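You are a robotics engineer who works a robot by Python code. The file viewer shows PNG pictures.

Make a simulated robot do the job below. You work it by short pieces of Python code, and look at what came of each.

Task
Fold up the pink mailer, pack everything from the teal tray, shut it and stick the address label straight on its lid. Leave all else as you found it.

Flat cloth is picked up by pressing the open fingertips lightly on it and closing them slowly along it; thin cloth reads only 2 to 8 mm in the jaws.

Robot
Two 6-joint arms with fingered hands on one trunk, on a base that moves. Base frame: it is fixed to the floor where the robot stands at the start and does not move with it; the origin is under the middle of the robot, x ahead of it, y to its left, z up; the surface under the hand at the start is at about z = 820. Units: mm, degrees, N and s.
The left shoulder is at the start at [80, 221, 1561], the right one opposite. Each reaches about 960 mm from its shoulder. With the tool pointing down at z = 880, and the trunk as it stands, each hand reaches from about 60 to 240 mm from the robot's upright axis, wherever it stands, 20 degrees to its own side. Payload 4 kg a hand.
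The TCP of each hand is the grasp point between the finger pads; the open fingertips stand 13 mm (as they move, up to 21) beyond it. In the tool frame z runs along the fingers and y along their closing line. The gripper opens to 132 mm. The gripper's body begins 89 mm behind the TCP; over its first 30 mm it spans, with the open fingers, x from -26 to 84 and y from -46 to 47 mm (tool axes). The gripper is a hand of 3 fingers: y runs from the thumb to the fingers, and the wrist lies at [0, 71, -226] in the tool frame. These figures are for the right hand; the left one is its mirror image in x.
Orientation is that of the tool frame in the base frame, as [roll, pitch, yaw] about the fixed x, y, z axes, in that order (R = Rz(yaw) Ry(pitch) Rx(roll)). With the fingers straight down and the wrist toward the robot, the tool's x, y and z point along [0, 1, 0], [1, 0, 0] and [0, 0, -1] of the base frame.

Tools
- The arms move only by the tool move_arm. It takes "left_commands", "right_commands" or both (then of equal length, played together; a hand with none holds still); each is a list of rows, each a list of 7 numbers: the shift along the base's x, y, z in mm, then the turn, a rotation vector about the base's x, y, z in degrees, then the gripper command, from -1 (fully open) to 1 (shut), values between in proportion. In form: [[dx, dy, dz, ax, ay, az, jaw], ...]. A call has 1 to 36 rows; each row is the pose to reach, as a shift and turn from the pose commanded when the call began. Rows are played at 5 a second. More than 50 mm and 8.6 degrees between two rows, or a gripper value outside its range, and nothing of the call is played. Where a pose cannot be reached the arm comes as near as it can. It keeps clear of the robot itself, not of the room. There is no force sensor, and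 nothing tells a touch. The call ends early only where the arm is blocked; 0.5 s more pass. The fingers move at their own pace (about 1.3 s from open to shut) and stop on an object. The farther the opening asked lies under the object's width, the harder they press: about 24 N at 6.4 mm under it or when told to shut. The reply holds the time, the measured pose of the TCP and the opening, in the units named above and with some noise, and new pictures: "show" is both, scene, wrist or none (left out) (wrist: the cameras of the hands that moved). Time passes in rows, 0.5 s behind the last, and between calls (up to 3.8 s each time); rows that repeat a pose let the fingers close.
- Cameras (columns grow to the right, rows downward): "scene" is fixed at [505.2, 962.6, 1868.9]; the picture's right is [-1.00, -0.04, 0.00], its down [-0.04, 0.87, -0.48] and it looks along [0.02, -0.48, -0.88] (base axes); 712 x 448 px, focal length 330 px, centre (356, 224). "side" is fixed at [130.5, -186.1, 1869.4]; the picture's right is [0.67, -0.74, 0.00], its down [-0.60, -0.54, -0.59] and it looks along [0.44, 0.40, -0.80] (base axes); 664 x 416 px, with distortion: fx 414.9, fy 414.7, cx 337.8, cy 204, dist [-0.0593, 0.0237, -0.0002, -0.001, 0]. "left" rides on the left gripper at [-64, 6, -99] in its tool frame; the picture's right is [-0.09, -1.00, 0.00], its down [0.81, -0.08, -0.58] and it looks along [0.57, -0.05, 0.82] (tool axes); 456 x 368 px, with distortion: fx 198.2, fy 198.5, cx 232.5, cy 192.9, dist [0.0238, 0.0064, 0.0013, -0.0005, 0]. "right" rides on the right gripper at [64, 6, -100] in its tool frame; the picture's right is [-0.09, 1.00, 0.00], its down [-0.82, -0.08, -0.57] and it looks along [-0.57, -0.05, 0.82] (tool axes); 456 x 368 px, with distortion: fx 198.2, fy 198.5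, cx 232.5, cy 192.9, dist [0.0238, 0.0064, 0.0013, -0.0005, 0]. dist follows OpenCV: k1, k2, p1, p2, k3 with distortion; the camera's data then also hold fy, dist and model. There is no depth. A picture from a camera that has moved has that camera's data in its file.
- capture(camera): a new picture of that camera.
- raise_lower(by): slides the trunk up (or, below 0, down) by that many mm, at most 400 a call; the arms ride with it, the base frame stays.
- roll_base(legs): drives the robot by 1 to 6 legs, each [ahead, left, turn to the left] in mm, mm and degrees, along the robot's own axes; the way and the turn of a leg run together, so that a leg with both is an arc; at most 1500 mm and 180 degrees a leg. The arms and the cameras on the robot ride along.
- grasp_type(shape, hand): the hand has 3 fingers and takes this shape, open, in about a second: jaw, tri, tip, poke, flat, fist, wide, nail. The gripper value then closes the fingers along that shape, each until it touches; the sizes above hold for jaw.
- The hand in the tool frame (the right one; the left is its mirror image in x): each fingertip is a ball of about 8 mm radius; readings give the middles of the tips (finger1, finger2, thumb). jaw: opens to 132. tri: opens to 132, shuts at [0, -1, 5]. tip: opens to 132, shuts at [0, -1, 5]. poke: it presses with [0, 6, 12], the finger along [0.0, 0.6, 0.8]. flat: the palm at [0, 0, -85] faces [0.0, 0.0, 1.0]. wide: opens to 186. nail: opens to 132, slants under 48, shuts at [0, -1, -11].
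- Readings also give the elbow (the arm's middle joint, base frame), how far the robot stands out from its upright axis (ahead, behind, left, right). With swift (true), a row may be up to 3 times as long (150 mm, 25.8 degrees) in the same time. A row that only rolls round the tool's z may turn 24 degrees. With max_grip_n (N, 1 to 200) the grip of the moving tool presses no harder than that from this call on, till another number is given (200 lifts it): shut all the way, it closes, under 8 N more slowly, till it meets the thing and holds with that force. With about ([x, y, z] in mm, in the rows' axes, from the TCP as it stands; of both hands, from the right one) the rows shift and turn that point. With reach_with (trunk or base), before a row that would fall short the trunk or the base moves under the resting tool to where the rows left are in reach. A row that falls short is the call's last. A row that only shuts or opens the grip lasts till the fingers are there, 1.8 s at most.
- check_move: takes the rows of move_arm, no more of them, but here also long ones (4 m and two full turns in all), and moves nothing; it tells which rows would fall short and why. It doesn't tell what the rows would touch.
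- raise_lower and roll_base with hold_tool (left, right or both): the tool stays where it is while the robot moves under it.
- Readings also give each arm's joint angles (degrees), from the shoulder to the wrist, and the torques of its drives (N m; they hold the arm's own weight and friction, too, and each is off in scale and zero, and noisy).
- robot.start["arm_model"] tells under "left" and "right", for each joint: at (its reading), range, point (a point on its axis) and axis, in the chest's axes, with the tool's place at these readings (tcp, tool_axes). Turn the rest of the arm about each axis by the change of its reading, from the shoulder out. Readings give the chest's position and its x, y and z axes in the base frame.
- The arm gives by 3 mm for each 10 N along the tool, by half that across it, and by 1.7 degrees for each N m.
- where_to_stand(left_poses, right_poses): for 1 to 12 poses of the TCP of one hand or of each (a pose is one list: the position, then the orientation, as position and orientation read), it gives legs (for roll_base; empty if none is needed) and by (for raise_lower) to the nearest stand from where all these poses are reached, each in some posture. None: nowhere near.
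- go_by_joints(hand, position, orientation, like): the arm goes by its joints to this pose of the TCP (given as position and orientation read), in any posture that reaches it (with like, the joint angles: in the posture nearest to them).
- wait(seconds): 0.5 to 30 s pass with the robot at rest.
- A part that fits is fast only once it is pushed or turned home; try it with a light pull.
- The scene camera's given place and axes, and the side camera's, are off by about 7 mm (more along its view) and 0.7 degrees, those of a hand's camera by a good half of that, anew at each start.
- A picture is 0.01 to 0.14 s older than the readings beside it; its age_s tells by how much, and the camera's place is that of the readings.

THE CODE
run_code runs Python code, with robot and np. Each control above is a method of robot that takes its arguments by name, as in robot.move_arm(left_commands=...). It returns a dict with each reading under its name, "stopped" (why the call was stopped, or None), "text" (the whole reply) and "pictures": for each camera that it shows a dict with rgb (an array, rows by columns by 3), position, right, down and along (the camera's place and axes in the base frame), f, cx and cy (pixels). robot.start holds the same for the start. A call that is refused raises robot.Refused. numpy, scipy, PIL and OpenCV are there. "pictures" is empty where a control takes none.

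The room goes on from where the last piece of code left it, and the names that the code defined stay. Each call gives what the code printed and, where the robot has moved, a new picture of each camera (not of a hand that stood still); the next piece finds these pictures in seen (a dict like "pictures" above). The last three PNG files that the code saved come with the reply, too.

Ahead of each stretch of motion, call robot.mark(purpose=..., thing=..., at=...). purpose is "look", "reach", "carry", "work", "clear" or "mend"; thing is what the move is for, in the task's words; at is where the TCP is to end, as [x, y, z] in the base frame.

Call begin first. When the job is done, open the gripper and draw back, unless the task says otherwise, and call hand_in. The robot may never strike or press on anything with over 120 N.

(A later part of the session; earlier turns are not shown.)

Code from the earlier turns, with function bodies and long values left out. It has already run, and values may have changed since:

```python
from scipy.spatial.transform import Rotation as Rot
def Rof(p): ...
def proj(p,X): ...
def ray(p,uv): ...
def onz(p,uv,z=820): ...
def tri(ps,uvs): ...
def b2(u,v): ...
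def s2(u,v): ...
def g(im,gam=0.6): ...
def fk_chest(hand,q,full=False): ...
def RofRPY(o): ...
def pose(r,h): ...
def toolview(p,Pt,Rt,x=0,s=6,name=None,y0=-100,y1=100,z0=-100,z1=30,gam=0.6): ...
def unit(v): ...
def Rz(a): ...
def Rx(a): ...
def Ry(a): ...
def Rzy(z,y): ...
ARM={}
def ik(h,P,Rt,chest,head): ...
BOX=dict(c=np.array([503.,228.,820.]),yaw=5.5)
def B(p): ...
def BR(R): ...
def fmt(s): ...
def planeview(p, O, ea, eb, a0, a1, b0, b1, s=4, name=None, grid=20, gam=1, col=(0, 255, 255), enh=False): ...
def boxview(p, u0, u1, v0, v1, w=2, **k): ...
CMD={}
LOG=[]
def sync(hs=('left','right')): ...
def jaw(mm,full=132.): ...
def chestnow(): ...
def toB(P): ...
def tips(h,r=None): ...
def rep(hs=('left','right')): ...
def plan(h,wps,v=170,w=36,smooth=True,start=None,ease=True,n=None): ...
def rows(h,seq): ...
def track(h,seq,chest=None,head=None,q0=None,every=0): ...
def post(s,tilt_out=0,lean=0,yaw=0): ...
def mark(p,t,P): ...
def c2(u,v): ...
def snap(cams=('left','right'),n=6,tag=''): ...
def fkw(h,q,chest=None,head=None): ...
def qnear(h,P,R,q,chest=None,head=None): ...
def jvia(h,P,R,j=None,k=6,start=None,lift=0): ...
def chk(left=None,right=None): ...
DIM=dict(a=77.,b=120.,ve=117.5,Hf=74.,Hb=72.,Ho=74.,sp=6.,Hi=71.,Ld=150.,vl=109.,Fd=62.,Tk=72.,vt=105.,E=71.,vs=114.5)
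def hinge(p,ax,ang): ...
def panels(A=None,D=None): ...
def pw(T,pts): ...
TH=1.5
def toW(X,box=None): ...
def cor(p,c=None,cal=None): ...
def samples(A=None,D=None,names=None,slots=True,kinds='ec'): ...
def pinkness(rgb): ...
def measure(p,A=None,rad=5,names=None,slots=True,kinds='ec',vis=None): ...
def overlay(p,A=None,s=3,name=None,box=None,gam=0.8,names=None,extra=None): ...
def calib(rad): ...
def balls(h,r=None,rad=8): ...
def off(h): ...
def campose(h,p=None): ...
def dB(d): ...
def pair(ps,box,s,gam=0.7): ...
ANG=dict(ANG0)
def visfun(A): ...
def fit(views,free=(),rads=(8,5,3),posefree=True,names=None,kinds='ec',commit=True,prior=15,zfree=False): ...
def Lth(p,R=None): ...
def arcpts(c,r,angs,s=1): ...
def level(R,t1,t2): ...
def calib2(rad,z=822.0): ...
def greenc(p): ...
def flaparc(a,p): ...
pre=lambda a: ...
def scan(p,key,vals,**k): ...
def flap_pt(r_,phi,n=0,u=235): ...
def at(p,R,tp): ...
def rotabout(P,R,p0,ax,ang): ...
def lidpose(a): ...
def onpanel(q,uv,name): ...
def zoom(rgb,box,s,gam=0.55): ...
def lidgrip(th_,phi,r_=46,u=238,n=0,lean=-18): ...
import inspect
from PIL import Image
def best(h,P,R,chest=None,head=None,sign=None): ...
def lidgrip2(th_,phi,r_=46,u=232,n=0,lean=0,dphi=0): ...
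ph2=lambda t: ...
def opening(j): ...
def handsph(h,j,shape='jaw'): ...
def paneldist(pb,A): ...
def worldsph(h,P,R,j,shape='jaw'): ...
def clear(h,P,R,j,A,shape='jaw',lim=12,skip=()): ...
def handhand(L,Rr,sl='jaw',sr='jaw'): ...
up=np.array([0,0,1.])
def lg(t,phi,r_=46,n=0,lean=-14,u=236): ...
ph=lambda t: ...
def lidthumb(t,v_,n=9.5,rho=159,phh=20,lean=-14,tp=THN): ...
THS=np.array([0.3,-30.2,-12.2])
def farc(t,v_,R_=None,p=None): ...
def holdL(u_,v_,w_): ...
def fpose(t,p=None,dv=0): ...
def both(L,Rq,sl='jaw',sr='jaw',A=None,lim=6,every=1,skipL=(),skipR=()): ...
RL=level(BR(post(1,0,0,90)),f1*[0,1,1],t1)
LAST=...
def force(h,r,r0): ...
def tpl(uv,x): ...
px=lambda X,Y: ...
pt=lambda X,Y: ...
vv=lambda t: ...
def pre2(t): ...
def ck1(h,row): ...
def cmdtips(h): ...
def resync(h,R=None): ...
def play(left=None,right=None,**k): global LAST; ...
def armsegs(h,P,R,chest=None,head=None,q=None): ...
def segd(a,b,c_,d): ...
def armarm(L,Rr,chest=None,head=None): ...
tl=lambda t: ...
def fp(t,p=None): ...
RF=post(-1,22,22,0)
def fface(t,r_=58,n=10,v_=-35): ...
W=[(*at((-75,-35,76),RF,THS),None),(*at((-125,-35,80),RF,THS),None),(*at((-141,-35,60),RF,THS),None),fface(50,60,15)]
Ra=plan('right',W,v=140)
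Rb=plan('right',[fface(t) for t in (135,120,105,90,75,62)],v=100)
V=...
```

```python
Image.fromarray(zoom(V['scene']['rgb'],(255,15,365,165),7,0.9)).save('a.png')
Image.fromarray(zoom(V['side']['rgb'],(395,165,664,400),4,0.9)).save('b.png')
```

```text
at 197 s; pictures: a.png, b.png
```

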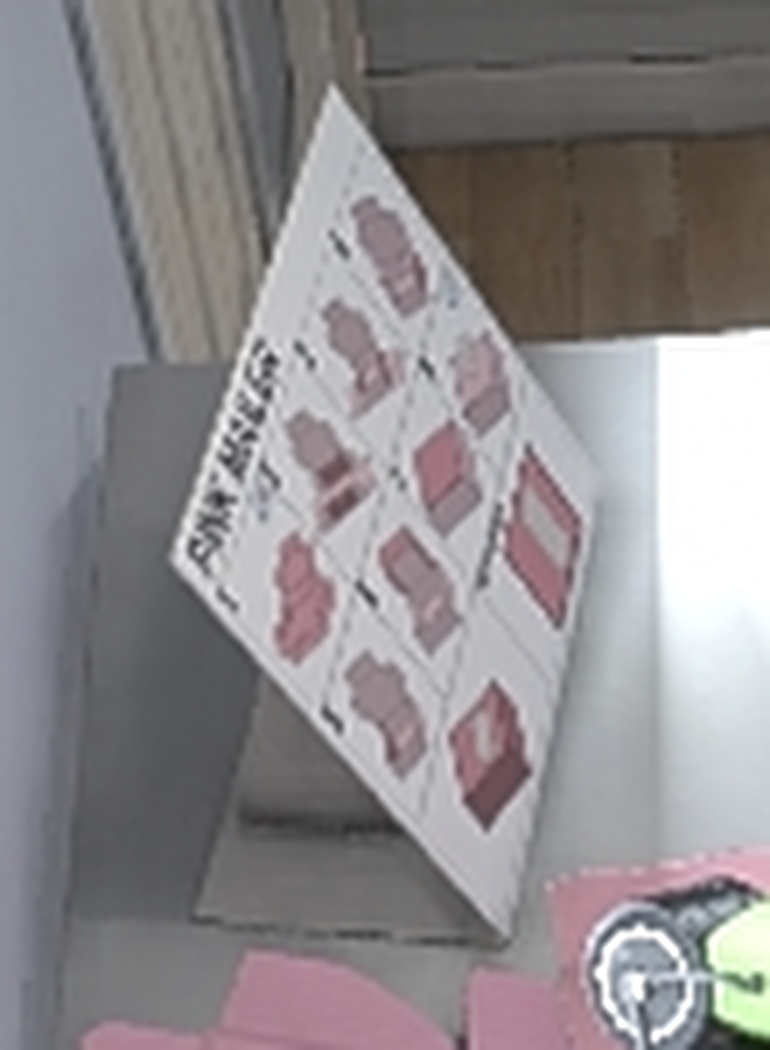

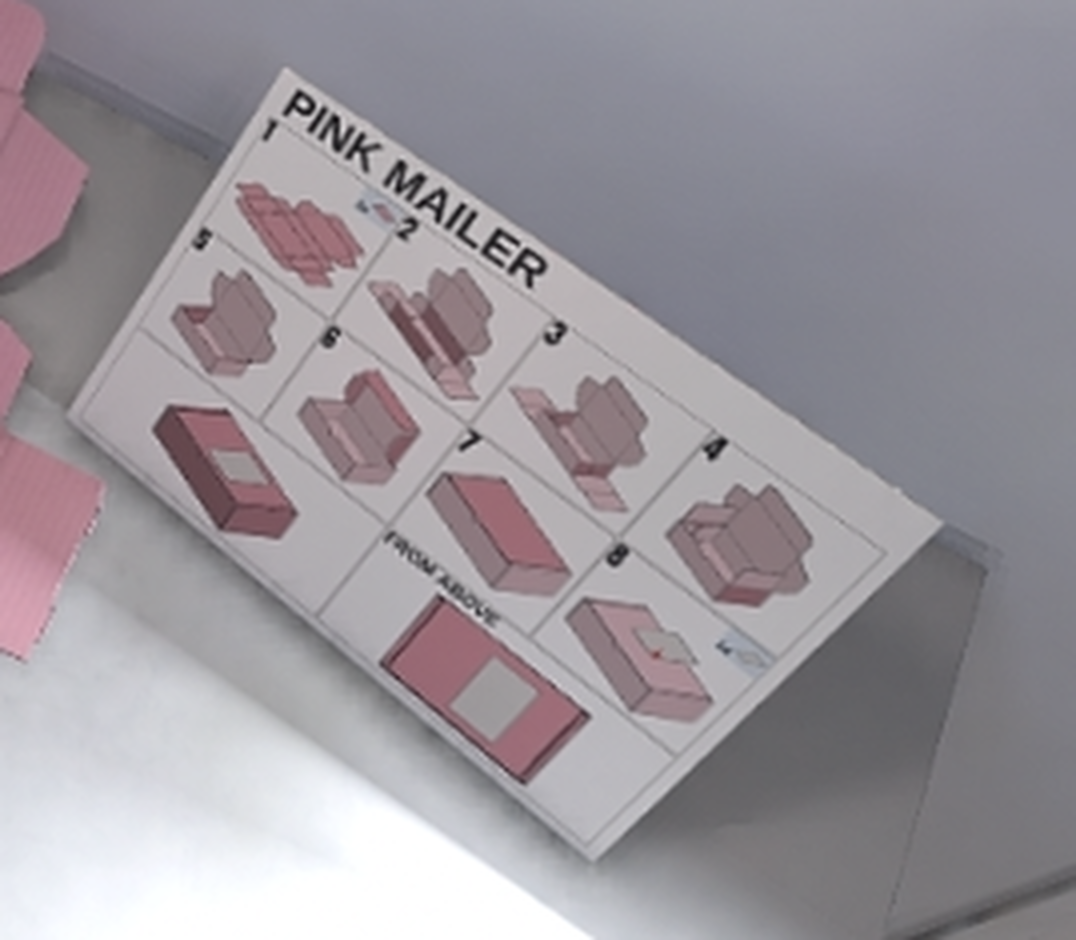

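```python
ps=[cor(V['scene']),cor(V['side'])]
fa=lambda X,Y:np.array([255+X/7-0.43,15+Y/7-0.43]); fb=lambda X,Y:np.array([395+X/4-0.38,165+Y/4-0.38])
CARD=[]
for a_,b_ in (((505,942),(66,412)),((602,485),(592,861)),((331,82),(944,522)),((168,560),(283,66))):
    X,e=tri(ps,[fa(*a_),fb(*b_)]); CARD.append(X); print(X.round(),toB(X).round(),e)
CARD=np.array(CARD); print('foot back',onz(ps[0],fa(192,915),822).round(), toB(onz(ps[0],fa(192,915),822)[0]).round())
s_,t_=np.meshgrid(np.linspace(0,1,40),np.linspace(0,1,30)); s_=s_.ravel()[:,None]; t_=t_.ravel()[:,None]
CARDP=(CARD[0]*(1-s_)+CARD[1]*s_)*(1-t_)+(CARD[3]*(1-s_)+CARD[2]*s_)*t_
from scipy.spatial import cKDTree
CARDT=cKDTree(CARDP)
print(BOX)
```

```text
[675.  29. 827.] [ 105. -226.    5.] [array([-0.2, -0.1]), array([-0.3,  0.2])]
[ 648. -391.  821.] [ -24. -626.   -1.] [array([-0.2, -0.2]), array([-0.4,  0.3])]
[ 796. -401. 1084.] [ 118. -672.  262.] [array([-0., -0.]), array([-0.1,  0. ])]
[ 824.   18. 1085.] [ 246. -272.  263.] [array([0.2, 0.2]), array([ 0.3, -0.3])]
foot back [[866.  12. 822.]] [ 285. -288.    0.]
{'c': array([519.32, 222.23, 822.  ]), 'yaw': 14.036069820789473}
at 197 s; pictures: none, as the robot has not moved
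```

```python
def tplv(cam,uv,x):
    p=V[cam]; pc=cor(p); P,R=pose(LAST,cam); d=ray(pc,uv)[0]; o=R.T@(pc['position']-P); d=R.T@d; return (o+d*(x-o[0])/d[0]).round(1)
print('nail42 th mid',tplv('right',(40,253),11),'f mid',tplv('right',(421,194),23),'f dist',tplv('right',(333,157),21))
print('open f mid',tplv('left',(52,192),-23),'f dist',tplv('left',(78,149),-21),'th dist',tplv('left',(393,236),-10))
print('shut nail f mid',tplv('left',(101,187),-23),'f dist',tplv('left',(175,157),-21),'th mid',tplv('left',(378,228),-11),'th dist',tplv('left',(285,209),0))
Image.fromarray(np.hstack([V['left']['rgb'],V['right']['rgb']])).resize((1824,736),Image.LANCZOS).save('a.png')
```

```text
nail42 th mid [ 11.  -65.1 -54.8] f mid [ 23.   58.2 -53.9] f dist [ 21.   47.  -22.4]
open f mid [-23.   56.8 -52. ] f dist [-21.   70.6 -18.2] th dist [-10.  -58.4 -48.8]
shut nail f mid [-23.   45.4 -47.9] f dist [-21.   29.2 -18.4] th mid [-11.  -53.9 -46. ] th dist [ -0.  -25.1 -24.5]
at 197 s; pictures: a.png
```

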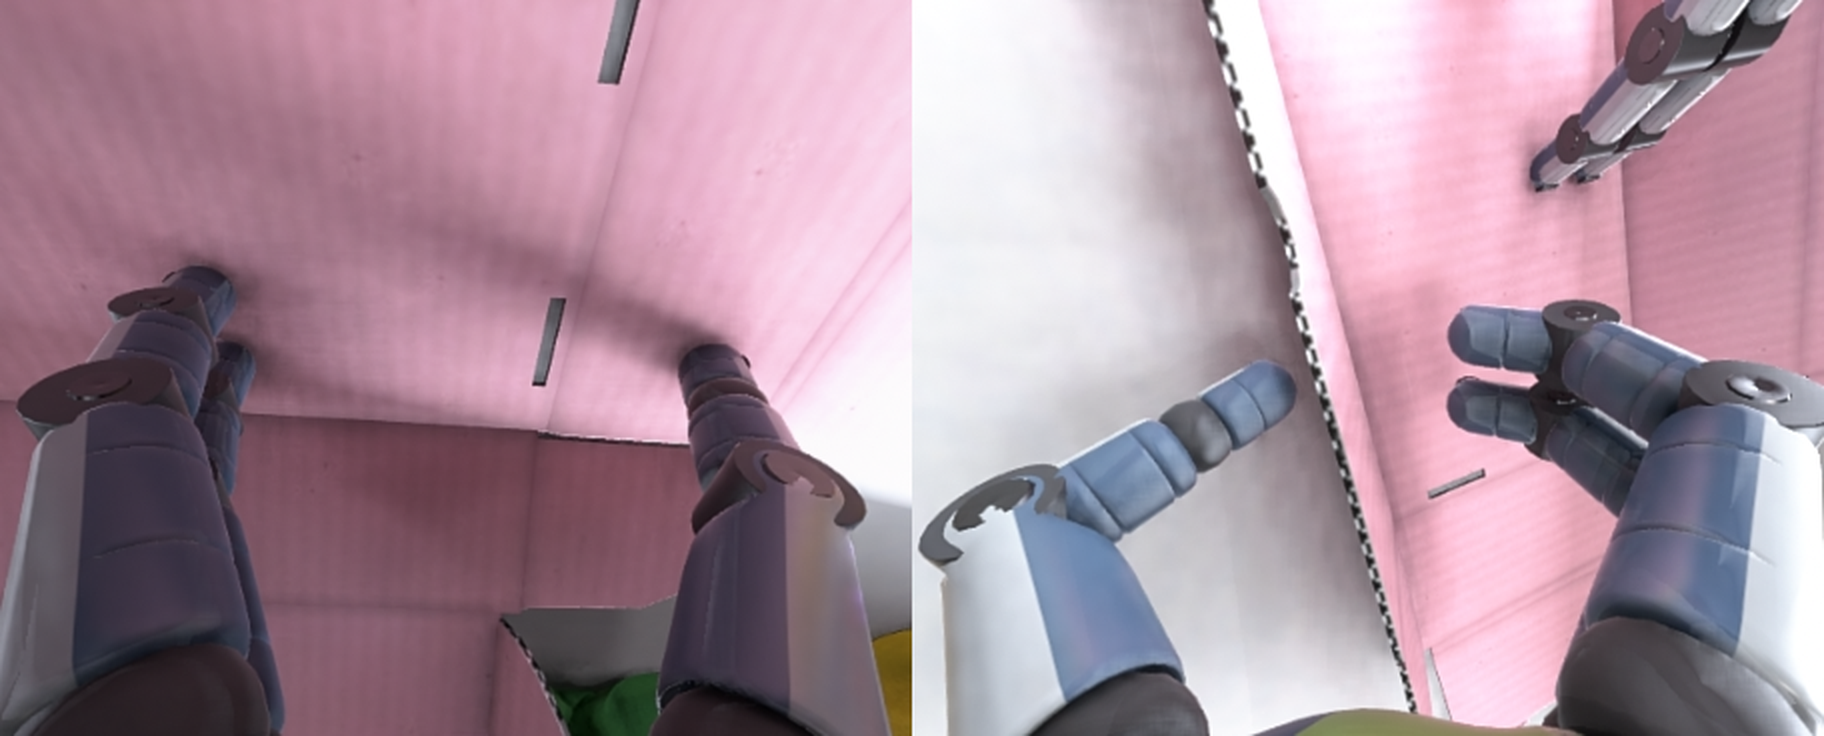

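```python
def chain(j,shape):
    o=opening(j); t=o/132
    if shape=='wide':
        o=93*(1-j); t=o/186; ty=8+o/2
        F=[(33,-92),(33+37*t,-46-19*t),(17+76*t,-16-20*t*t),(ty,5-18*t*t)]; return np.array(F),np.array(F)*[-1,1]
    if shape=='nail' and o<50:
        s=o/42
        F=[(33,-92),(45+13*s,-48-6*s),(29+18*s,-18-4*s),(8+21*s,-11)]; T=[(-33,-92),(-54-11*s,-46-9*s),(-25-19*s,-24-4*s),(-8-22*s,-12.5)]
        return np.array(F),np.array(T)
    ty=8+o/2; F=[(33,-92),(33+24*t+6*np.sin(np.pi*t),-46-6*t),(17+53.6*t+3*np.sin(np.pi*t),-16-2*t),(ty,5)]
    return np.array(F),np.array(F)*[-1,1]+[[0,0],[-1,0],[-1,-1],[-1,-1]]
_HS={}
def handsph(h,j,shape='jaw'):
    key=(h,round(j,2),shape)
    if key in _HS: return _HS[key]
    F,T=chain(j,shape); sx=1 if h=='right' else -1; S=[]
    for nm,x,C in (('f1',12*sx,F),('f2',-12*sx,F),('th',0,T)):
        pts=np.c_[np.full(4,x),C]
        for k,(a,b,ra,rb) in enumerate(zip(pts,pts[1:],(13,11.5,9.5),(11.5,9.5,8))):
            for s in np.linspace(0,1,5)[:-1]: S.append((nm+str(k),a+(b-a)*s,ra+(rb-ra)*s))
        S.append((nm+'tip',pts[-1],8))
    for y in (-20,0,20):
        for z in (-114,-130): S.append(('body',np.array([0,y,z]),28))
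    for x in (45,68): S.append(('cam',np.array([sx*x,6,-106]),18))
    for z in (-155,-180,-205): S.append(('neck',np.array([0,0,z]),36))
    S.append(('wrist',np.array([0,25,-226]),42)); S.append(('wrist',np.array([0,71,-226]),48))
    _HS[key]=S; return S
def polyd(q,poly):
    A_=np.array(poly,float); B_=np.roll(A_,-1,0); d=B_-A_; w=q[:,None,:]-A_[None]
    t=np.clip((w*d).sum(-1)/(d*d).sum(-1),0,1); dist=np.linalg.norm(w-t[...,None]*d,axis=-1).min(1)
    cr=(A_[None,:,1]>q[:,None,1])!=(B_[None,:,1]>q[:,None,1])
    xi=A_[None,:,0]+(q[:,None,1]-A_[None,:,1])*d[None,:,0]/np.where(d[:,1]==0,1e-9,d[:,1])[None]
    ins=((cr&(q[:,None,0]<xi)).sum(1)%2)==1
    return np.where(ins,0,dist)
def paneldist(pb,A,names=None,PN=None):
    out={}
    for n,(T,poly,k) in (PN or panels(A)).items():
        if names and n not in names: continue
        q=(pb-T[:3,3])@T[:3,:3]; out[n]=np.hypot(polyd(q[:,:2],poly),q[:,2]+1.0)-1.0
    return out
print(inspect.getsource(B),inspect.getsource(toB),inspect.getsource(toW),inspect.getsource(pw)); print(panels(ANG)['F'][0].round(2))
```

```text
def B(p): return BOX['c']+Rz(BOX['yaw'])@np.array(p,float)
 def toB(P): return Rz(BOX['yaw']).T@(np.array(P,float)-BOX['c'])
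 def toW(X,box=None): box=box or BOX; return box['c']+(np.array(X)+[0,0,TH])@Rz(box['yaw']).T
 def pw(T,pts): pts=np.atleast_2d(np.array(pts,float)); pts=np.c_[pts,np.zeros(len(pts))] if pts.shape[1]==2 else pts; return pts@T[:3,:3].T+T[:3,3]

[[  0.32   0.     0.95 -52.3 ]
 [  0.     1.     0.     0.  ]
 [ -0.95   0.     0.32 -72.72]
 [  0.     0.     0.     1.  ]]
at 197 s; pictures: none, as the robot has not moved
```

```python
print(TH)
def paneldist(pb,A,names=None,PN=None):
    out={}; pb=pb-[0,0,TH]
    for n,(T,poly,k) in (PN or panels(A)).items():
        if names and n not in names: continue
        q=(pb-T[:3,3])@T[:3,:3]; out[n]=np.hypot(polyd(q[:,:2],poly),q[:,2]+1.0)-1.0
    return out
def worldsph(h,P,R,j,shape='jaw'):
    S=handsph(h,j,shape); X=P+np.array([s[1] for s in S])@R.T
    return [s[0] for s in S],(X-BOX['c'])@Rz(BOX['yaw']),np.array([s[2] for s in S])
def clear(h,P,R,j,A,shape='jaw',lim=12,skip=()):
    nm,pb,rr=worldsph(h,P,R,j,shape); D=paneldist(pb,A); D['table']=pb[:,2]; D['card']=CARDT.query(pb@Rz(BOX['yaw']).T+BOX['c'])[0]-15; res={}
    for n,d in D.items():
        if n in skip: continue
        for a,dd in zip(nm,d-rr):
            if dd<lim: res[(a,n)]=min(res.get((a,n),99),dd)
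    return ' '.join('%s/%s:%.0f'%(a,n,d) for (a,n),d in sorted(res.items(),key=lambda x:x[1]))
def att(s,az,el,roll):
    """tool z points inward (-s*v), turned by az toward +u, dipped by el; roll 0: fingers up, + : fingers toward the robot"""
    z=np.array([np.sin(np.radians(az))*np.cos(np.radians(el)),-s*np.cos(np.radians(az))*np.cos(np.radians(el)),-np.sin(np.radians(el))])
    y0=unit(np.array([0,0,1.])-z*z[2]); y=Rot.from_rotvec(z*np.radians(roll*s)).apply(y0); return np.c_[np.cross(y,z),y,z]
print(att(1,0,20,90).round(2), post(1,70,0,90).round(2), att(1,0,20,0).round(2))
def wallpt(t,r_,v_,n=10): a=np.radians(t); return np.array([DIM['a']+r_*np.cos(a)+n*np.sin(a),v_,TH+r_*np.sin(a)-n*np.cos(a)])
import itertools,time
t0=time.time(); RES={}
THETA=(28,45,62,80,98,115,128,138)
AT=[(az,el,ro) for az in (-30,-15,0,15,30) for el in (5,15,25,35,50) for ro in range(-120,121,20)]
RM=np.array([att(1,*a) for a in AT])
for shape,j in (('nail',jaw(42)),('jaw',-1),('jaw',jaw(70)),('jaw',1)):
  S=handsph('left',j,shape); X=np.array([s[1] for s in S]); rr=np.array([s[2] for s in S]); nm=np.array([s[0] for s in S]); tipi=[i for i,n in enumerate(nm) if n.endswith('tip')]
  for r_ in (66,80,95):
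    out=[]
    for t in THETA:
        A={**ANG,'Bk':t,'lid':0}; PN=panels(A); XB=np.einsum('aij,nj->ani',RM,X); no=np.array([np.sin(np.radians(t)),0,-np.cos(np.radians(t))])
        k=np.full(len(AT),tipi[2]) if j<1 else np.array(tipi)[np.argmin(XB[:,tipi]@no,1)]
        off=wallpt(t,r_,101)-XB[np.arange(len(AT)),k]; pb=XB+off[:,None]
        D=paneldist(pb.reshape(-1,3),A,('Bk','lid','eBL','dL','tuck','F','eFL'),PN); d={n:(x.reshape(len(AT),-1)-rr) for n,x in D.items()}
        near=np.isin(nm,['thtip','th2']+(['f1tip','f2tip','f12','f22'] if j==1 else []))
        hard=np.minimum.reduce([d[n] for n in d if n!='dL']+[pb[...,2]-rr-2]); ok=(hard[:,near].min(1)>-1.5)&(hard[:,~near].min(1)>3)&(d['dL'].min(1)>-2)
        RES[(shape,round(j,2),r_,t)]=(ok,off); out.append(int(ok.sum()))
    print(shape,round(j,2),r_,out)
print(time.time()-t0)
```

```text
1.5
[[ 0.   -1.    0.  ]
 [-0.34 -0.   -0.94]
 [ 0.94  0.   -0.34]] [[ 1.    0.    0.  ]
 [ 0.   -0.34 -0.94]
 [-0.    0.94 -0.34]] [[ 1.    0.    0.  ]
 [ 0.   -0.34 -0.94]
 [ 0.    0.94 -0.34]]
nail 0.36 66 [13, 30, 33, 35, 26, 21, 26, 28]
nail 0.36 80 [22, 41, 42, 45, 34, 32, 39, 42]
nail 0.36 95 [32, 50, 54, 53, 46, 39, 39, 50]
jaw -1 66 [4, 13, 37, 71, 106, 130, 148, 161]
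jaw -1 80 [14, 30, 62, 95, 144, 162, 186, 192]
jaw -1 95 [18, 40, 71, 115, 181, 188, 201, 215]
jaw -0.06 66 [11, 21, 34, 55, 78, 95, 109, 113]
jaw -0.06 80 [28, 43, 57, 89, 101, 121, 135, 144]
jaw -0.06 95 [33, 48, 71, 99, 110, 131, 145, 155]
jaw 1 66 [0, 1, 16, 32, 74, 110, 140, 166]
jaw 1 80 [0, 7, 29, 53, 101, 136, 171, 192]
jaw 1 95 [2, 17, 34, 64, 106, 146, 179, 210]
5.691688776016235
at 197 s; pictures: none, as the robot has not moved
```

```python
c,hd=chestnow(); c=np.array([47.,201.,1561.]); t0=time.time()
ROT=Rot.from_matrix(RM); DM=np.array([(ROT*ROT[i].inv()).magnitude() for i in range(len(AT))])*57.3
for z in (1561,1460,1380):
  for shape,j in (('nail',jaw(42)),('jaw',-1),('jaw',jaw(70)),('jaw',1)):
    for r_ in (80,95):
        lay=[]
        for t in THETA:
            ok,off=RES[(shape,round(j,2),r_,t)]; L_=[]
            for a in np.where(ok)[0]:
                P=B(off[a]); R=BR(RM[a])
                if (P+R@ARM['left']['wr'])[2]<822+105: continue
                m,q=best('left',P,R,np.r_[c[:2],z],hd,sign=-1)
                if m>5: L_.append((a,m,q))
            lay.append(L_)
        if min(map(len,lay))==0: print(z,shape,round(j,2),r_,[len(l) for l in lay]); continue
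        cost=np.array([0.]*len(lay[0])); back=[]
        for l0,l1 in zip(lay,lay[1:]):
            Q0=np.array([x[2] for x in l0]); Q1=np.array([x[2] for x in l1]); dq=np.abs(Q0[:,None]-Q1[None]).max(-1)
            Cc=cost[:,None]+DM[np.ix_([x[0] for x in l0],[x[0] for x in l1])]**2/20+np.where(dq>45,1e4,0)+np.array([max(0,15-x[1]) for x in l1])[None]
            back.append(Cc.argmin(0)); cost=Cc.min(0)
        i=cost.argmin(); path=[i]
        for b_ in back[::-1]: path.append(b_[path[-1]])
        path=path[::-1]; print(z,shape,round(j,2),r_,'cost',round(cost.min()),[(AT[l[i][0]],round(l[i][1])) for l,i in zip(lay,path)])
print(time.time()-t0)
```

```text
1561 nail 0.36 80 cost 10330 [((0, 35, 80), 23), ((0, 25, 80), 23), ((0, 15, 80), 18), ((0, 15, 80), 26), ((-15, 15, 80), 25), ((-30, 15, 0), 15), ((-30, 25, 0), 34), ((-30, 35, 0), 34)]
1561 nail 0.36 95 cost 10276 [((30, 25, 60), 39), ((30, 25, 60), 50), ((30, 15, 60), 50), ((30, 15, 60), 60), ((-15, 35, -20), 23), ((-15, 35, -20), 22), ((-15, 35, -20), 22), ((-15, 35, -20), 23)]
1561 jaw -1 80 [0, 0, 12, 23, 61, 90, 114, 127]
1561 jaw -1 95 [0, 0, 18, 38, 84, 109, 136, 152]
1561 jaw -0.06 80 cost 10086 [((-15, 25, 40), 8), ((-15, 25, 40), 19), ((-15, 25, 40), 25), ((0, 25, 60), 14), ((0, 25, 80), 8), ((0, 25, 100), 45), ((0, 25, 120), 33), ((0, 25, 120), 31)]
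1561 jaw -0.06 95 cost 189 [((15, 5, 40), 6), ((15, 5, 40), 23), ((15, 5, 40), 32), ((15, 15, 40), 55), ((0, 5, -20), 28), ((0, 15, -20), 25), ((0, 15, -20), 26), ((0, 15, -20), 27)]
1561 jaw 1 80 [0, 0, 0, 2, 33, 67, 98, 125]
1561 jaw 1 95 [0, 0, 0, 4, 41, 74, 103, 131]
1460 nail 0.36 80 cost 10079 [((-15, 35, 60), 12), ((-15, 35, 60), 16), ((0, 35, 80), 6), ((0, 25, 100), 21), ((-15, 25, 100), 24), ((-15, 25, 100), 24), ((-15, 25, 120), 39), ((-15, 25, 120), 39)]
1460 nail 0.36 95 cost 10299 [((30, 25, 60), 66), ((30, 15, 60), 62), ((30, 15, 60), 56), ((30, 15, 60), 50), ((-15, 35, -20), 5), ((0, 35, 0), 17), ((0, 35, 0), 18), ((0, 35, 0), 20)]
1460 jaw -1 80 cost 0 [((-15, 5, 40), 23), ((-15, 5, 40), 27), ((-15, 5, 40), 31), ((-15, 5, 40), 34), ((-15, 5, 40), 35), ((-15, 5, 40), 34), ((-15, 5, 40), 33), ((-15, 5, 40), 32)]
1460 jaw -1 95 cost 0 [((-15, 5, 40), 23), ((-15, 5, 40), 29), ((-15, 5, 40), 33), ((-15, 5, 40), 34), ((-15, 5, 40), 33), ((-15, 5, 40), 33), ((-15, 5, 40), 34), ((-15, 5, 40), 33)]
1460 jaw -0.06 80 cost 37 [((-30, 25, 80), 18), ((-15, 25, 100), 34), ((-15, 25, 100), 28), ((-15, 25, 100), 25), ((-15, 25, 100), 23), ((-15, 25, 100), 24), ((0, 25, 120), 51), ((0, 25, 120), 51)]
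1460 jaw -0.06 95 cost 37 [((-30, 25, 80), 13), ((-15, 25, 100), 32), ((-15, 25, 100), 26), ((-15, 25, 100), 22), ((-15, 25, 100), 20), ((-15, 25, 100), 21), ((0, 25, 120), 48), ((0, 25, 120), 51)]
1460 jaw 1 80 [0, 0, 0, 23, 58, 77, 93, 106]
1460 jaw 1 95 [0, 0, 1, 27, 58, 82, 92, 114]
1380 nail 0.36 80 cost 10065 [((0, 35, 80), 12), ((0, 35, 80), 15), ((0, 25, 100), 6), ((0, 25, 120), 34), ((-15, 25, 120), 34), ((-15, 25, 120), 34), ((-15, 25, 120), 35), ((-15, 25, 120), 36)]
1380 nail 0.36 95 cost 20378 [((0, 35, 80), 12), ((0, 25, 100), 8), ((0, 25, 120), 34), ((-15, 25, 120), 33), ((-15, 25, 120), 31), ((-15, 25, 120), 32), ((-15, 25, 120), 33), ((-30, 5, 40), 22)]
1380 jaw -1 80 cost 0 [((-30, 5, 40), 23), ((-30, 5, 40), 23), ((-30, 5, 40), 20), ((-30, 5, 40), 18), ((-30, 5, 40), 17), ((-30, 5, 40), 16), ((-30, 5, 40), 16), ((-30, 5, 40), 17)]
1380 jaw -1 95 cost 0 [((-15, 5, 40), 35), ((-15, 5, 40), 31), ((-15, 5, 40), 29), ((-15, 5, 40), 27), ((-15, 5, 40), 25), ((-15, 5, 40), 25), ((-15, 5, 40), 26), ((-15, 5, 40), 27)]
1380 jaw -0.06 80 cost 10073 [((-15, 25, 60), 19), ((-15, 25, 60), 22), ((-15, 25, 60), 25), ((-15, 25, 60), 26), ((0, 25, 80), 14), ((0, 15, 100), 11), ((0, 25, 120), 35), ((0, 25, 120), 37)]
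1380 jaw -0.06 95 cost 10074 [((-15, 25, 60), 19), ((-15, 25, 60), 23), ((-15, 35, 60), 29), ((0, 35, 80), 21), ((15, 35, 100), 10), ((15, 25, 120), 33), ((0, 25, 120), 33), ((0, 25, 120), 36)]
1380 jaw 1 80 [0, 0, 11, 26, 49, 65, 81, 90]
1380 jaw 1 95 [0, 0, 11, 28, 49, 68, 81, 97]
5.036771774291992
at 197 s; pictures: none, as the robot has not moved
```

```python
ch=np.array([47.,201.,1460.]); THO=np.array([0,-75,4.])
for a_ in ((-15,5,40),(-18,10,40),(-20,12,45),(-15,10,50),(-22,8,35)):
    R=att(1,*a_); print(a_)
    for t in (28,60,100,120,138):
        P,Rw=at(wallpt(t,88,99),R,THO); print('   ',t,round(best('left',P,Rw,ch,sign=-1)[0]),round((P+Rw@ARM['left']['wr'])[2]-822),clear('left',P,Rw,-1,{**ANG,'Bk':t,'lid':0},lim=9))
def holdpose(h,ctr,yaw,tilt,o):
    s=1 if h=='left' else -1; f=np.array([0,8+o/2,5.]); t_=np.array([0,-9-o/2,4.])
    R=post(s,0,0,yaw); ax=R[:,1]; cand=[Rot.from_rotvec(ax*np.radians(tilt*k)).as_matrix()@R for k in (1,-1)]
    R=min(cand,key=lambda r:s*r[1,2]); k=(12*np.sign(R[2,0])*-1) if tilt else 0; f=f+[k,0,0]
    R=level(R,f,t_); return at(ctr,R,(f+t_)/2)
for yaw,tilt,ctr,o in ((180,15,(0,-215,9),108),(150,25,(-5,-225,9),108),(165,20,(-5,-215,9),108),(0,40,(0,-215,9),108),(30,40,(-5,-225,9),108)):
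    P,R=holdpose('right',ctr,yaw,tilt,o); m,q=best('right',P,R,ch,sign=-1)
    print(yaw,tilt,round(m),q.round(),[toB(P+R@np.array(x)).round() for x in ((12,62,5),(-12,62,5),(0,-63,4))])
    for t in (28,90,115,140): print('    ',t,clear('right',P,R,jaw(o),{**ANG,'Bk':t,'lid':0},lim=15,skip=('table','iR','oR','sR')))
```

```text
(-15, 5, 40)
    28 23 165 th2/lid:-2 th2/dL:-2 thtip/lid:-0 thtip/dL:5 th1/dL:7
    60 32 204 th2/lid:-0 thtip/lid:-0 th2/dL:0 thtip/dL:5
    100 34 221 thtip/lid:0 th2/lid:1 th2/dL:2 f11/dL:3 thtip/dL:5 f21/dL:8
    120 34 214 f2tip/tuck:-1 thtip/lid:0 th2/lid:1 th2/dL:2 f22/tuck:2 thtip/dL:5 f22/lid:7 f2tip/lid:8
    138 33 199 thtip/lid:0 th2/lid:1 th2/dL:3 thtip/dL:5
(-18, 10, 40)
    28 24 184 th2/lid:-2 th2/dL:-2 thtip/lid:-0 th1/dL:5 thtip/dL:5 th1/lid:9
    60 32 223 th2/lid:-0 thtip/lid:-0 th2/dL:0 thtip/dL:5 th1/dL:9
    100 32 240 thtip/lid:0 th2/lid:1 f11/dL:3 th2/dL:3 thtip/dL:5 f21/dL:8
    120 32 233 f22/tuck:-1 f2tip/tuck:-0 thtip/lid:0 th2/lid:1 th2/dL:3 thtip/dL:5 f22/lid:6 f2tip/lid:9
    138 33 218 thtip/lid:0 th2/lid:2 th2/dL:3 thtip/dL:5 f1tip/tuck:9
(-20, 12, 45)
    28 18 183 th2/lid:-3 th2/dL:-2 thtip/lid:-0 th1/dL:5 thtip/dL:5 th1/lid:8
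    60 26 221 th2/lid:-0 thtip/lid:-0 th2/dL:0 thtip/dL:5 th1/dL:9
    100 30 238 thtip/lid:0 th2/lid:1 th2/dL:3 f11/dL:5 thtip/dL:5 f21/dL:6
    120 29 231 thtip/lid:0 th2/lid:2 th2/dL:3 thtip/dL:5
    138 27 216 thtip/lid:0 th2/lid:2 th2/dL:3 f1tip/tuck:5 thtip/dL:5
(-15, 10, 50)
    28 14 166 th2/lid:-3 th2/dL:-2 thtip/lid:-0 th1/dL:5 thtip/dL:5
    60 23 205 th2/lid:-1 th2/dL:-1 thtip/lid:-0 thtip/dL:5 th1/dL:8
    100 27 222 thtip/lid:0 th2/lid:1 th2/dL:2 f21/dL:3 thtip/dL:5 f20/dL:8
    120 26 215 thtip/lid:0 th2/lid:1 th2/dL:3 thtip/dL:5 f11/dL:9
    138 23 200 thtip/lid:0 th2/lid:1 th2/dL:3 f2tip/tuck:5 f1tip/tuck:5 thtip/dL:5 f22/tuck:8 f12/tuck:8
(-22, 8, 35)
    28 24 184 th2/lid:-2 th2/dL:-1 thtip/lid:-0 thtip/dL:5 th1/dL:6 th1/lid:9
    60 31 223 thtip/lid:-0 th2/lid:0 th2/dL:1 thtip/dL:5
    100 27 240 thtip/lid:0 th2/lid:2 th2/dL:3 thtip/dL:5 f11/dL:7
    120 27 233 f2tip/tuck:-1 thtip/lid:0 th2/lid:2 th2/dL:3 f22/tuck:4 thtip/dL:5 f2tip/lid:9 f22/lid:9
    138 28 218 thtip/lid:0 th2/lid:2 th2/dL:3 thtip/dL:5
180 15 14 [ 12.  -0.   0.  92.  27. -60. 158.] [array([ -63., -221.,    9.]), array([ -62., -197.,   15.]), array([  63., -209.,    9.])]
     28 f2tip/eFR:12 f22/eFR:13
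     90 f2tip/eFR:12 f22/eFR:13
     115 f2tip/eFR:12 thtip/eBR:13 th2/eBR:13 f22/eFR:13
     140 thtip/eBR:11 f2tip/eFR:12 th2/eBR:12 f22/eFR:13
150 25 1 [  15.   -5.    0.   95.   19.  -50. -171.] [array([ -62., -198.,    9.]), array([ -50., -180.,   19.]), array([  52., -252.,    9.])]
     28 f1tip/eFR:11 f12/eFR:12
     90 f1tip/eFR:11 f12/eFR:12
     115 f1tip/eFR:11 f12/eFR:12
     140 f1tip/eFR:11 f12/eFR:12
165 20 -2 [ 13.  -3.   0.  94.  23. -55. 174.] [array([ -67., -204.,    9.]), array([ -61., -182.,   17.]), array([  57., -226.,    9.])]
     28 f1tip/eFR:10 f2tip/eFR:12 f12/eFR:12 f22/eFR:13
     90 f1tip/eFR:10 f2tip/eFR:12 f12/eFR:12 f22/eFR:13
     115 f1tip/eFR:10 f2tip/eFR:12 f12/eFR:12 f22/eFR:13
     140 f1tip/eFR:10 f2tip/eFR:12 f12/eFR:12 f22/eFR:13
0 40 -8 [  16.   28.    0.   46.   13. -123.  -39.] [array([  62., -201.,   24.]), array([  63., -219.,    9.]), array([ -63., -211.,    9.])]
     28 
     90 f1tip/eBR:10 f12/eBR:12
     115 f1tip/eBR:3 f12/eBR:6
     140 f1tip/eBR:5 f12/eBR:10
30 40 -99 [0. 0. 0. 0. 0. 0. 0.] [array([  41., -182.,   24.]), array([  51., -197.,    9.]), array([ -61., -253.,    9.])]
     28 wrist/card:-4
     90 wrist/card:-4
     115 wrist/card:-4 f12/eBR:-0 f11/eBR:1 f22/eBR:9 f2tip/eBR:12 f1tip/eBR:13
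     140 f12/eBR:-9 f1tip/eBR:-4 wrist/card:-4 f22/eBR:3 f2tip/eBR:4 f11/eBR:10
at 197 s; pictures: none, as the robot has not moved
```

```python
def sweepmin(h,posefn,j,shape,ths,skip,skipd=(),extra={}):
    res={}
    for t in ths:
        s=clear(h,*posefn(t),j,{**ANG,'Bk':t,'lid':0,**extra},shape,10,skip)
        for x in s.split():
            k,v_=x.split(':'); 
            if k.startswith(skipd): continue
            if float(v_)<res.get(k,(99,))[0]: res[k]=(float(v_),t)
    return sorted(res.items(),key=lambda x:x[1])[:5]
for a_,r_ in (((-22,8,35),95),((-26,10,35),95),((-26,10,45),95),((-20,10,55),95),((-28,12,40),98)):
    R=att(1,*a_); fn=lambda t:at(wallpt(t,r_,99),R,THO)
    print(a_,r_,[round(best('left',*fn(t),ch,sign=-1)[0]) for t in (28,80,138)],sweepmin('left',fn,-1,'jaw',range(28,140,4),(),('th',)))
for yaw,tilt,ctr,o in ((140,25,(-8,-225,9),108),(130,25,(-8,-225,9),100),(120,20,(-10,-225,9),85),(0,28,(-3,-235,9),108),(-20,25,(-3,-232,9),108),(-45,20,(-5,-222,9),100),(-90,0,(-20,-222,9),72)):
    P,R=holdpose('right',ctr,yaw,tilt,o); m,q=best('right',P,R,ch,sign=-1)
    print(yaw,tilt,round(m),q.round(),[toB(P+R@np.array(x)).round() for x in ((12,8+o/2,5),(-12,8+o/2,5),(0,-9-o/2,4))],sweepmin('right',lambda t:(P,R),jaw(o),'jaw',range(28,141,8),('table','iR','oR','sR')))
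```

```text
(-22, 8, 35) 95 [23, 28, 27] [('f2tip/tuck', (-2.0, 116)), ('f22/tuck', (1.0, 116)), ('f1tip/tuck', (6.0, 128)), ('f21/dL', (7.0, 80)), ('f11/dL', (8.0, 92))]
(-26, 10, 35) 95 [21, 25, 25] [('f2tip/tuck', (-1.0, 120)), ('f22/tuck', (3.0, 116)), ('f20/dL', (8.0, 76)), ('f21/dL', (8.0, 76)), ('f11/dL', (9.0, 88))]
(-26, 10, 45) 95 [10, 24, 23] [('f21/dL', (8.0, 88)), ('f2tip/tuck', (9.0, 128))]
(-20, 10, 55) 95 [3, 17, 15] [('f21/dL', (9.0, 100)), ('f2tip/tuck', (9.0, 136)), ('f11/dL', (10.0, 112))]
(-28, 12, 40) 98 [15, 26, 26] [('f2tip/tuck', (3.0, 124)), ('f22/tuck', (8.0, 120)), ('f21/dL', (10.0, 80))]
140 25 17 [  13.   -8.    0.   98.    8.  -47. -155.] [array([ -59., -189.,    9.]), array([ -45., -172.,   19.]), array([  43., -261.,    9.])] []
130 25 35 [  10.   -9.    0.   99.   -4.  -46. -137.] [array([ -50., -183.,    9.]), array([ -33., -170.,   19.]), array([  34., -267.,    9.])] []
120 20 48 [   4.   -8.    0.   99.  -20.  -54. -119.] [array([ -40., -184.,    9.]), array([ -21., -173.,   17.]), array([  20., -266.,    9.])] [('f20/dR', (7.0, 140))]
0 28 -10 [  14.   24.    0.   57.    7. -125.  -32.] [array([  59., -219.,   20.]), array([  60., -240.,    9.]), array([ -66., -230.,    9.])] []
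-20 25 -9 [  16.   18.    0.   67.   19. -124.   -9.] [array([  61., -238.,   19.]), array([  54., -258.,    9.]), array([ -60., -206.,    9.])] []
-45 20 -2 [  15.   10.    0.   78.   31. -117.   21.] [array([  48., -251.,   17.]), array([  33., -267.,    9.]), array([ -43., -177.,    9.])] [('cam/dR', (9.0, 116))]
-90 0 11 [  13.    7.    0.   83.   38. -104.   74.] [array([  -8., -267.,    9.]), array([ -32., -267.,    9.]), array([ -20., -177.,    9.])] [('th0/dR', (-3.0, 140)), ('body/dR', (-1.0, 124)), ('th1/dR', (6.0, 140))]
at 197 s; pictures: none, as the robot has not moved
```

```python
RB=att(1,-26,10,43); PH,RH=holdpose('right',(-8,-222,9),140,25,104)
c0,_=chestnow()
# left: lift, go out to the left, turn
P0,R0=CMD['left']; Pl,Rl=at(wallpt(28,95,185,14),RB,THO); Pl=Pl+dB((-15,0,100))*1.0
print([round(best('left',Pl+[0,0,dz],Rl,c0+[0,0,dz],sign=-1)[0]) for dz in (0,-100)])
st=(P0+dB((-5,10,75)),RL,-1)
wl=[(P0+[0,0,25],RL,None,60),(st[0],RL,None)]+jvia('left',Pl,Rl,-1,k=6,start=st,lift=10)
L=plan('left',wl,v=170,w=40)
Pr,Rr=CMD['right']; st=(Pr+dB((-8,-10,50)),Rr,jaw(42))
wr=[(st[0],Rr,None)]+jvia('right',PH+[0,0,100+16],RH,jaw(104),k=6,start=st,lift=0)
Rq=plan('right',wr,v=170,w=40)
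track('left',L); track('right',Rq); both(L,Rq,'jaw','nail',lim=10,skipL=('table','base','oL'))
print(min(armarm(a,b) for a,b in zip(L+[L[-1]]*20,Rq+[Rq[-1]]*20))); ok=chk(L,Rq)
```

```text
[6, 6]
left 21 rows, margin 5.6 max step 13.8 end [  21.   30.   39.   54.  -82. -166.]
right 22 rows, margin 8.2 max step 8.4 end [  12.   -7.  100.    7.  -50. -153.]
hand-hand min (67, 'f11', 'f1tip') row 5 of 22
  right 0 thtip/F:8
194
check: ok
at 197 s; pictures: scene, side
```

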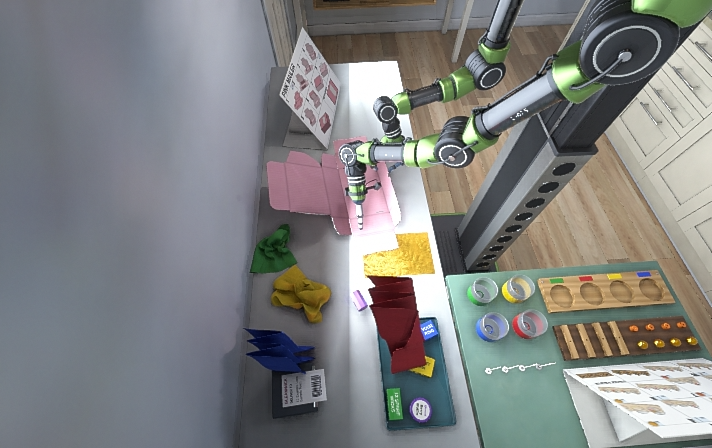

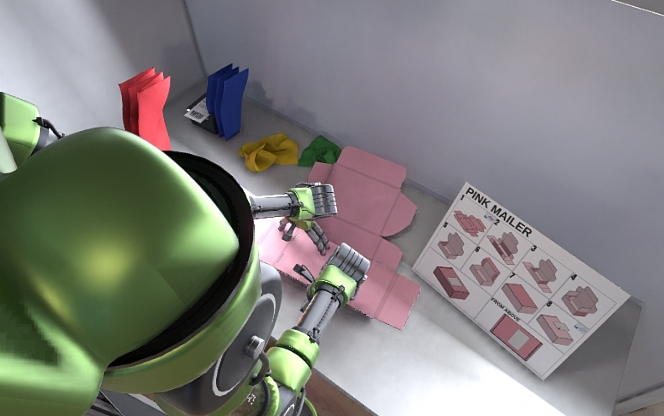

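```python
for dz in (-30,-60,-100): print(dz,clear('left',Pl+[0,0,dz],Rl,-1,ANG,lim=15),'|',clear('right',PH+[0,0,116+dz],RH,jaw(104),ANG,lim=15))
print('wrist',(Pl+Rl@ARM['left']['wr']-[0,0,100]).round(),'neck',(Pl+Rl@[0,0,-215]-[0,0,100]).round())
mark('reach','back wall of the pink mailer',Pl-[0,0,100])
if play(L,Rq):
    LAST=robot.raise_lower(by=-100)
    for h in CMD: CMD[h]=(CMD[h][0]-100*up,CMD[h][1])
    rep(); V=snap(('left','right','scene','side'),4)
    fit([V['right'],V['scene'],V['left'],V['side']],free=('F','Bk','lid','dL'),rads=(8,6,4,3))
    overlay(V['left'],ANG,2,'a.png')
```

```text
-30  | 
-60  | 
-100 thtip/eBL:15 | 
wrist [ 568.  662. 1001.] neck [615. 651. 948.]
t 204.7 stopped None chest [47.8, 201.5, 1460.9]
left tcpB [102.4 200.9  86.1] err [-1.4 -1.5 -2.4] [0.1 0.1 0.3] open 130.7 nail
   tips tool [[-11.9, 73.9, 4.9], [11.5, 74.7, 5.7], [-1.1, -75.1, 4.3]] 
   tips box [[43.6, 215.0, 130.6], [57.0, 204.5, 146.7], [150.1, 184.0, 30.5]]
   q [21.0, 26.9, 0.0, 44.8, 53.5, -83.4, -164.6] tau [-2.07, 16.66, -1.46, 6.12, 0.89, -0.25, 0.0]
right tcpB [  -6.4 -216.7   29.6] err [-0.5  2.5 -2. ] [-0.1  0.1 -0.2] open 106.7 nail
   tips tool [[12.8, 59.9, 6.1], [-11.7, 60.2, 5.4], [0.4, -61.5, 5.2]] 
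   tips box [[-58.3, -184.6, 21.8], [-44.0, -168.0, 32.6], [41.5, -254.8, 21.6]]
   q [12.4, -8.9, 0.0, 101.3, 7.5, -49.7, -153.6] tau [-0.76, 7.94, 0.32, 7.74, 0.12, 0.56, 0.1]
fit n [330, 413, 242, 404] med 0.24 c [518.88 222.44 822.  ] yaw 14.03 {'F': 72.7, 'Bk': 27.4, 'lid': -1.1, 'dL': 50.3}
at 205 s; pictures: scene, right, left, side, a.png
```

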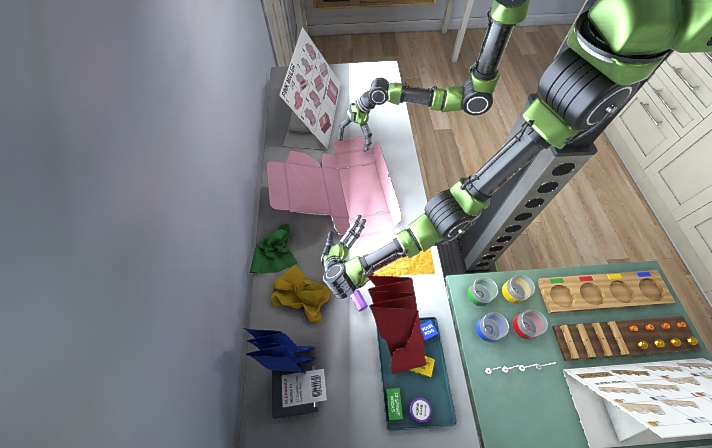

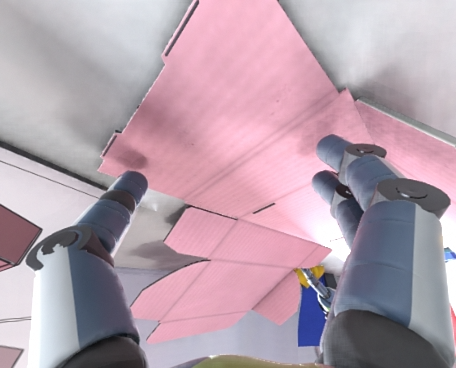

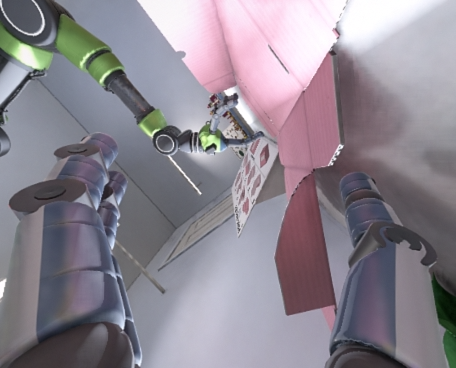

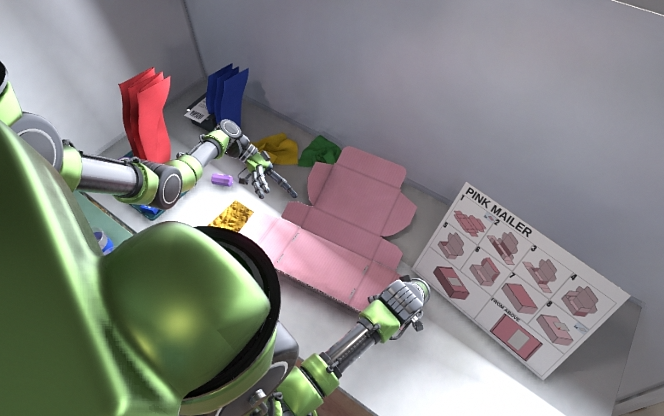

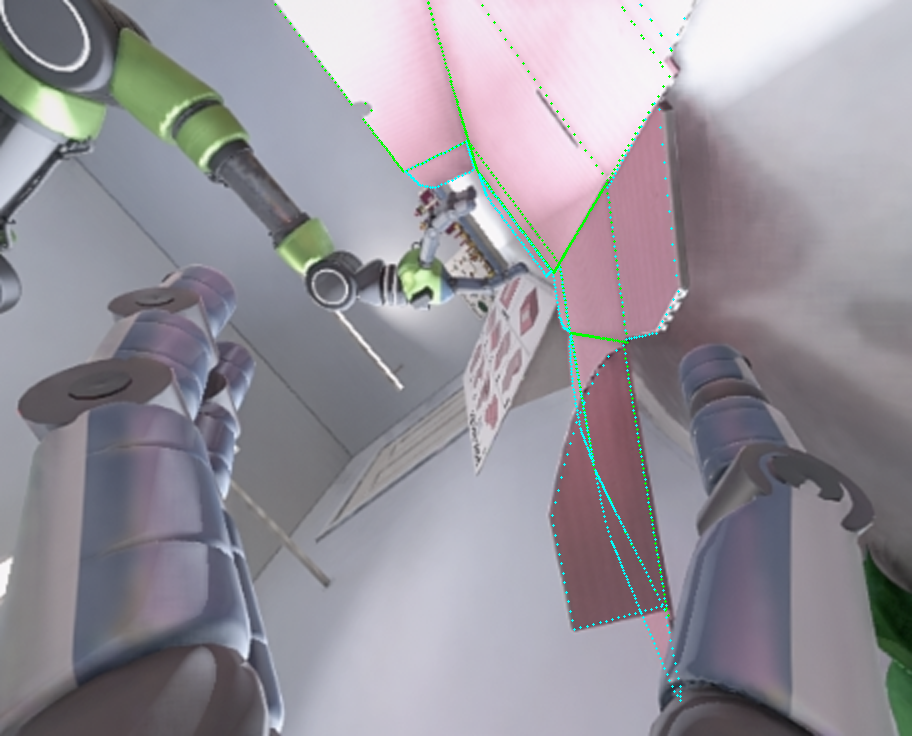

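```python
PH,RH=holdpose('right',(-8,-222,-1),140,25,104)
Rq=plan('right',[(PH,RH,jaw(106))],v=30)
EL=np.array([1.2,1.0,1.8])
def wp(t,v_=98,n=10,r_=94):
    P,R=at(wallpt(t,r_,v_,n),RB,THO); return (P+EL,R,-1)
La=plan('left',[wp(27,140,19),wp(27,98,18)],v=90)
Lb=plan('left',[wp(t) for t in (28,40,55,70,85,100,115,128,138)],v=75,start=La[-1])
track('left',La+Lb)
if chk(La+Lb,Rq):
    mark('reach','back wall of the pink mailer',La[-1][0])
    if play(La,Rq):
        mark('work','back wall of the pink mailer',Lb[-1][0]); play(Lb); rep()
        V=snap(('left','right','scene','side'),4); ANG.update(Bk=134,lid=10)
        fit([V['right'],V['scene'],V['left'],V['side']],free=('Bk','lid','dL','tuck','dR'),rads=(10,8,6,4,3))
        overlay(V['side'],ANG,3,'a.png',box=(200,120,450,375)); overlay(V['left'],ANG,2,'b.png')
```

```text
left 20 rows, margin 5.4 max step 7.5 end [  13.   -1.   90.   53.  -87. -146.]
check: ok
t 210.0 stopped None chest [45.3, 202.4, 1460.6]
left tcpB [-36.1 117.3 129.8] err [-2.6  1.2  1.5] [ 0.1 -0.4  0.3] open 131.8 nail
   tips tool [[-11.9, 73.9, 4.9], [11.5, 74.7, 5.7], [0.1, -74.1, 5.6]] 
   tips box [[-95.2, 131.4, 173.8], [-82.0, 120.9, 190.0], [11.6, 98.9, 75.8]]
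   q [12.8, -1.9, 0.0, 91.0, 53.5, -86.8, -146.1] tau [-1.38, 5.8, -1.4, 5.84, 0.58, -0.38, -0.1]
right tcpB [  -3.9 -218.3   17. ] err [ 1.9  0.9 11.4] [-0.1 -0.6 -0. ] open 106.3 nail
   tips tool [[11.7, 61.2, 4.9], [-11.7, 58.8, 6.1], [0.1, -62.2, 4.3]] 
   tips box [[-56.5, -185.3, 10.0], [-40.5, -170.4, 18.6], [44.7, -256.9, 10.7]]
   q [12.5, -8.2, 0.0, 98.1, 8.1, -46.5, -154.4] tau [-0.66, -3.92, 0.04, -3.66, -1.68, -1.96, -0.56]
fit n [125, 147, 16, 159] med 0.39 c [515.61 221.48 822.  ] yaw 15.52 {'Bk': 135.3, 'lid': 0.3, 'dL': 57.1, 'tuck': 16.5, 'dR': 1.2}
at 210 s; pictures: scene, right, left, side, a.png, b.png
```

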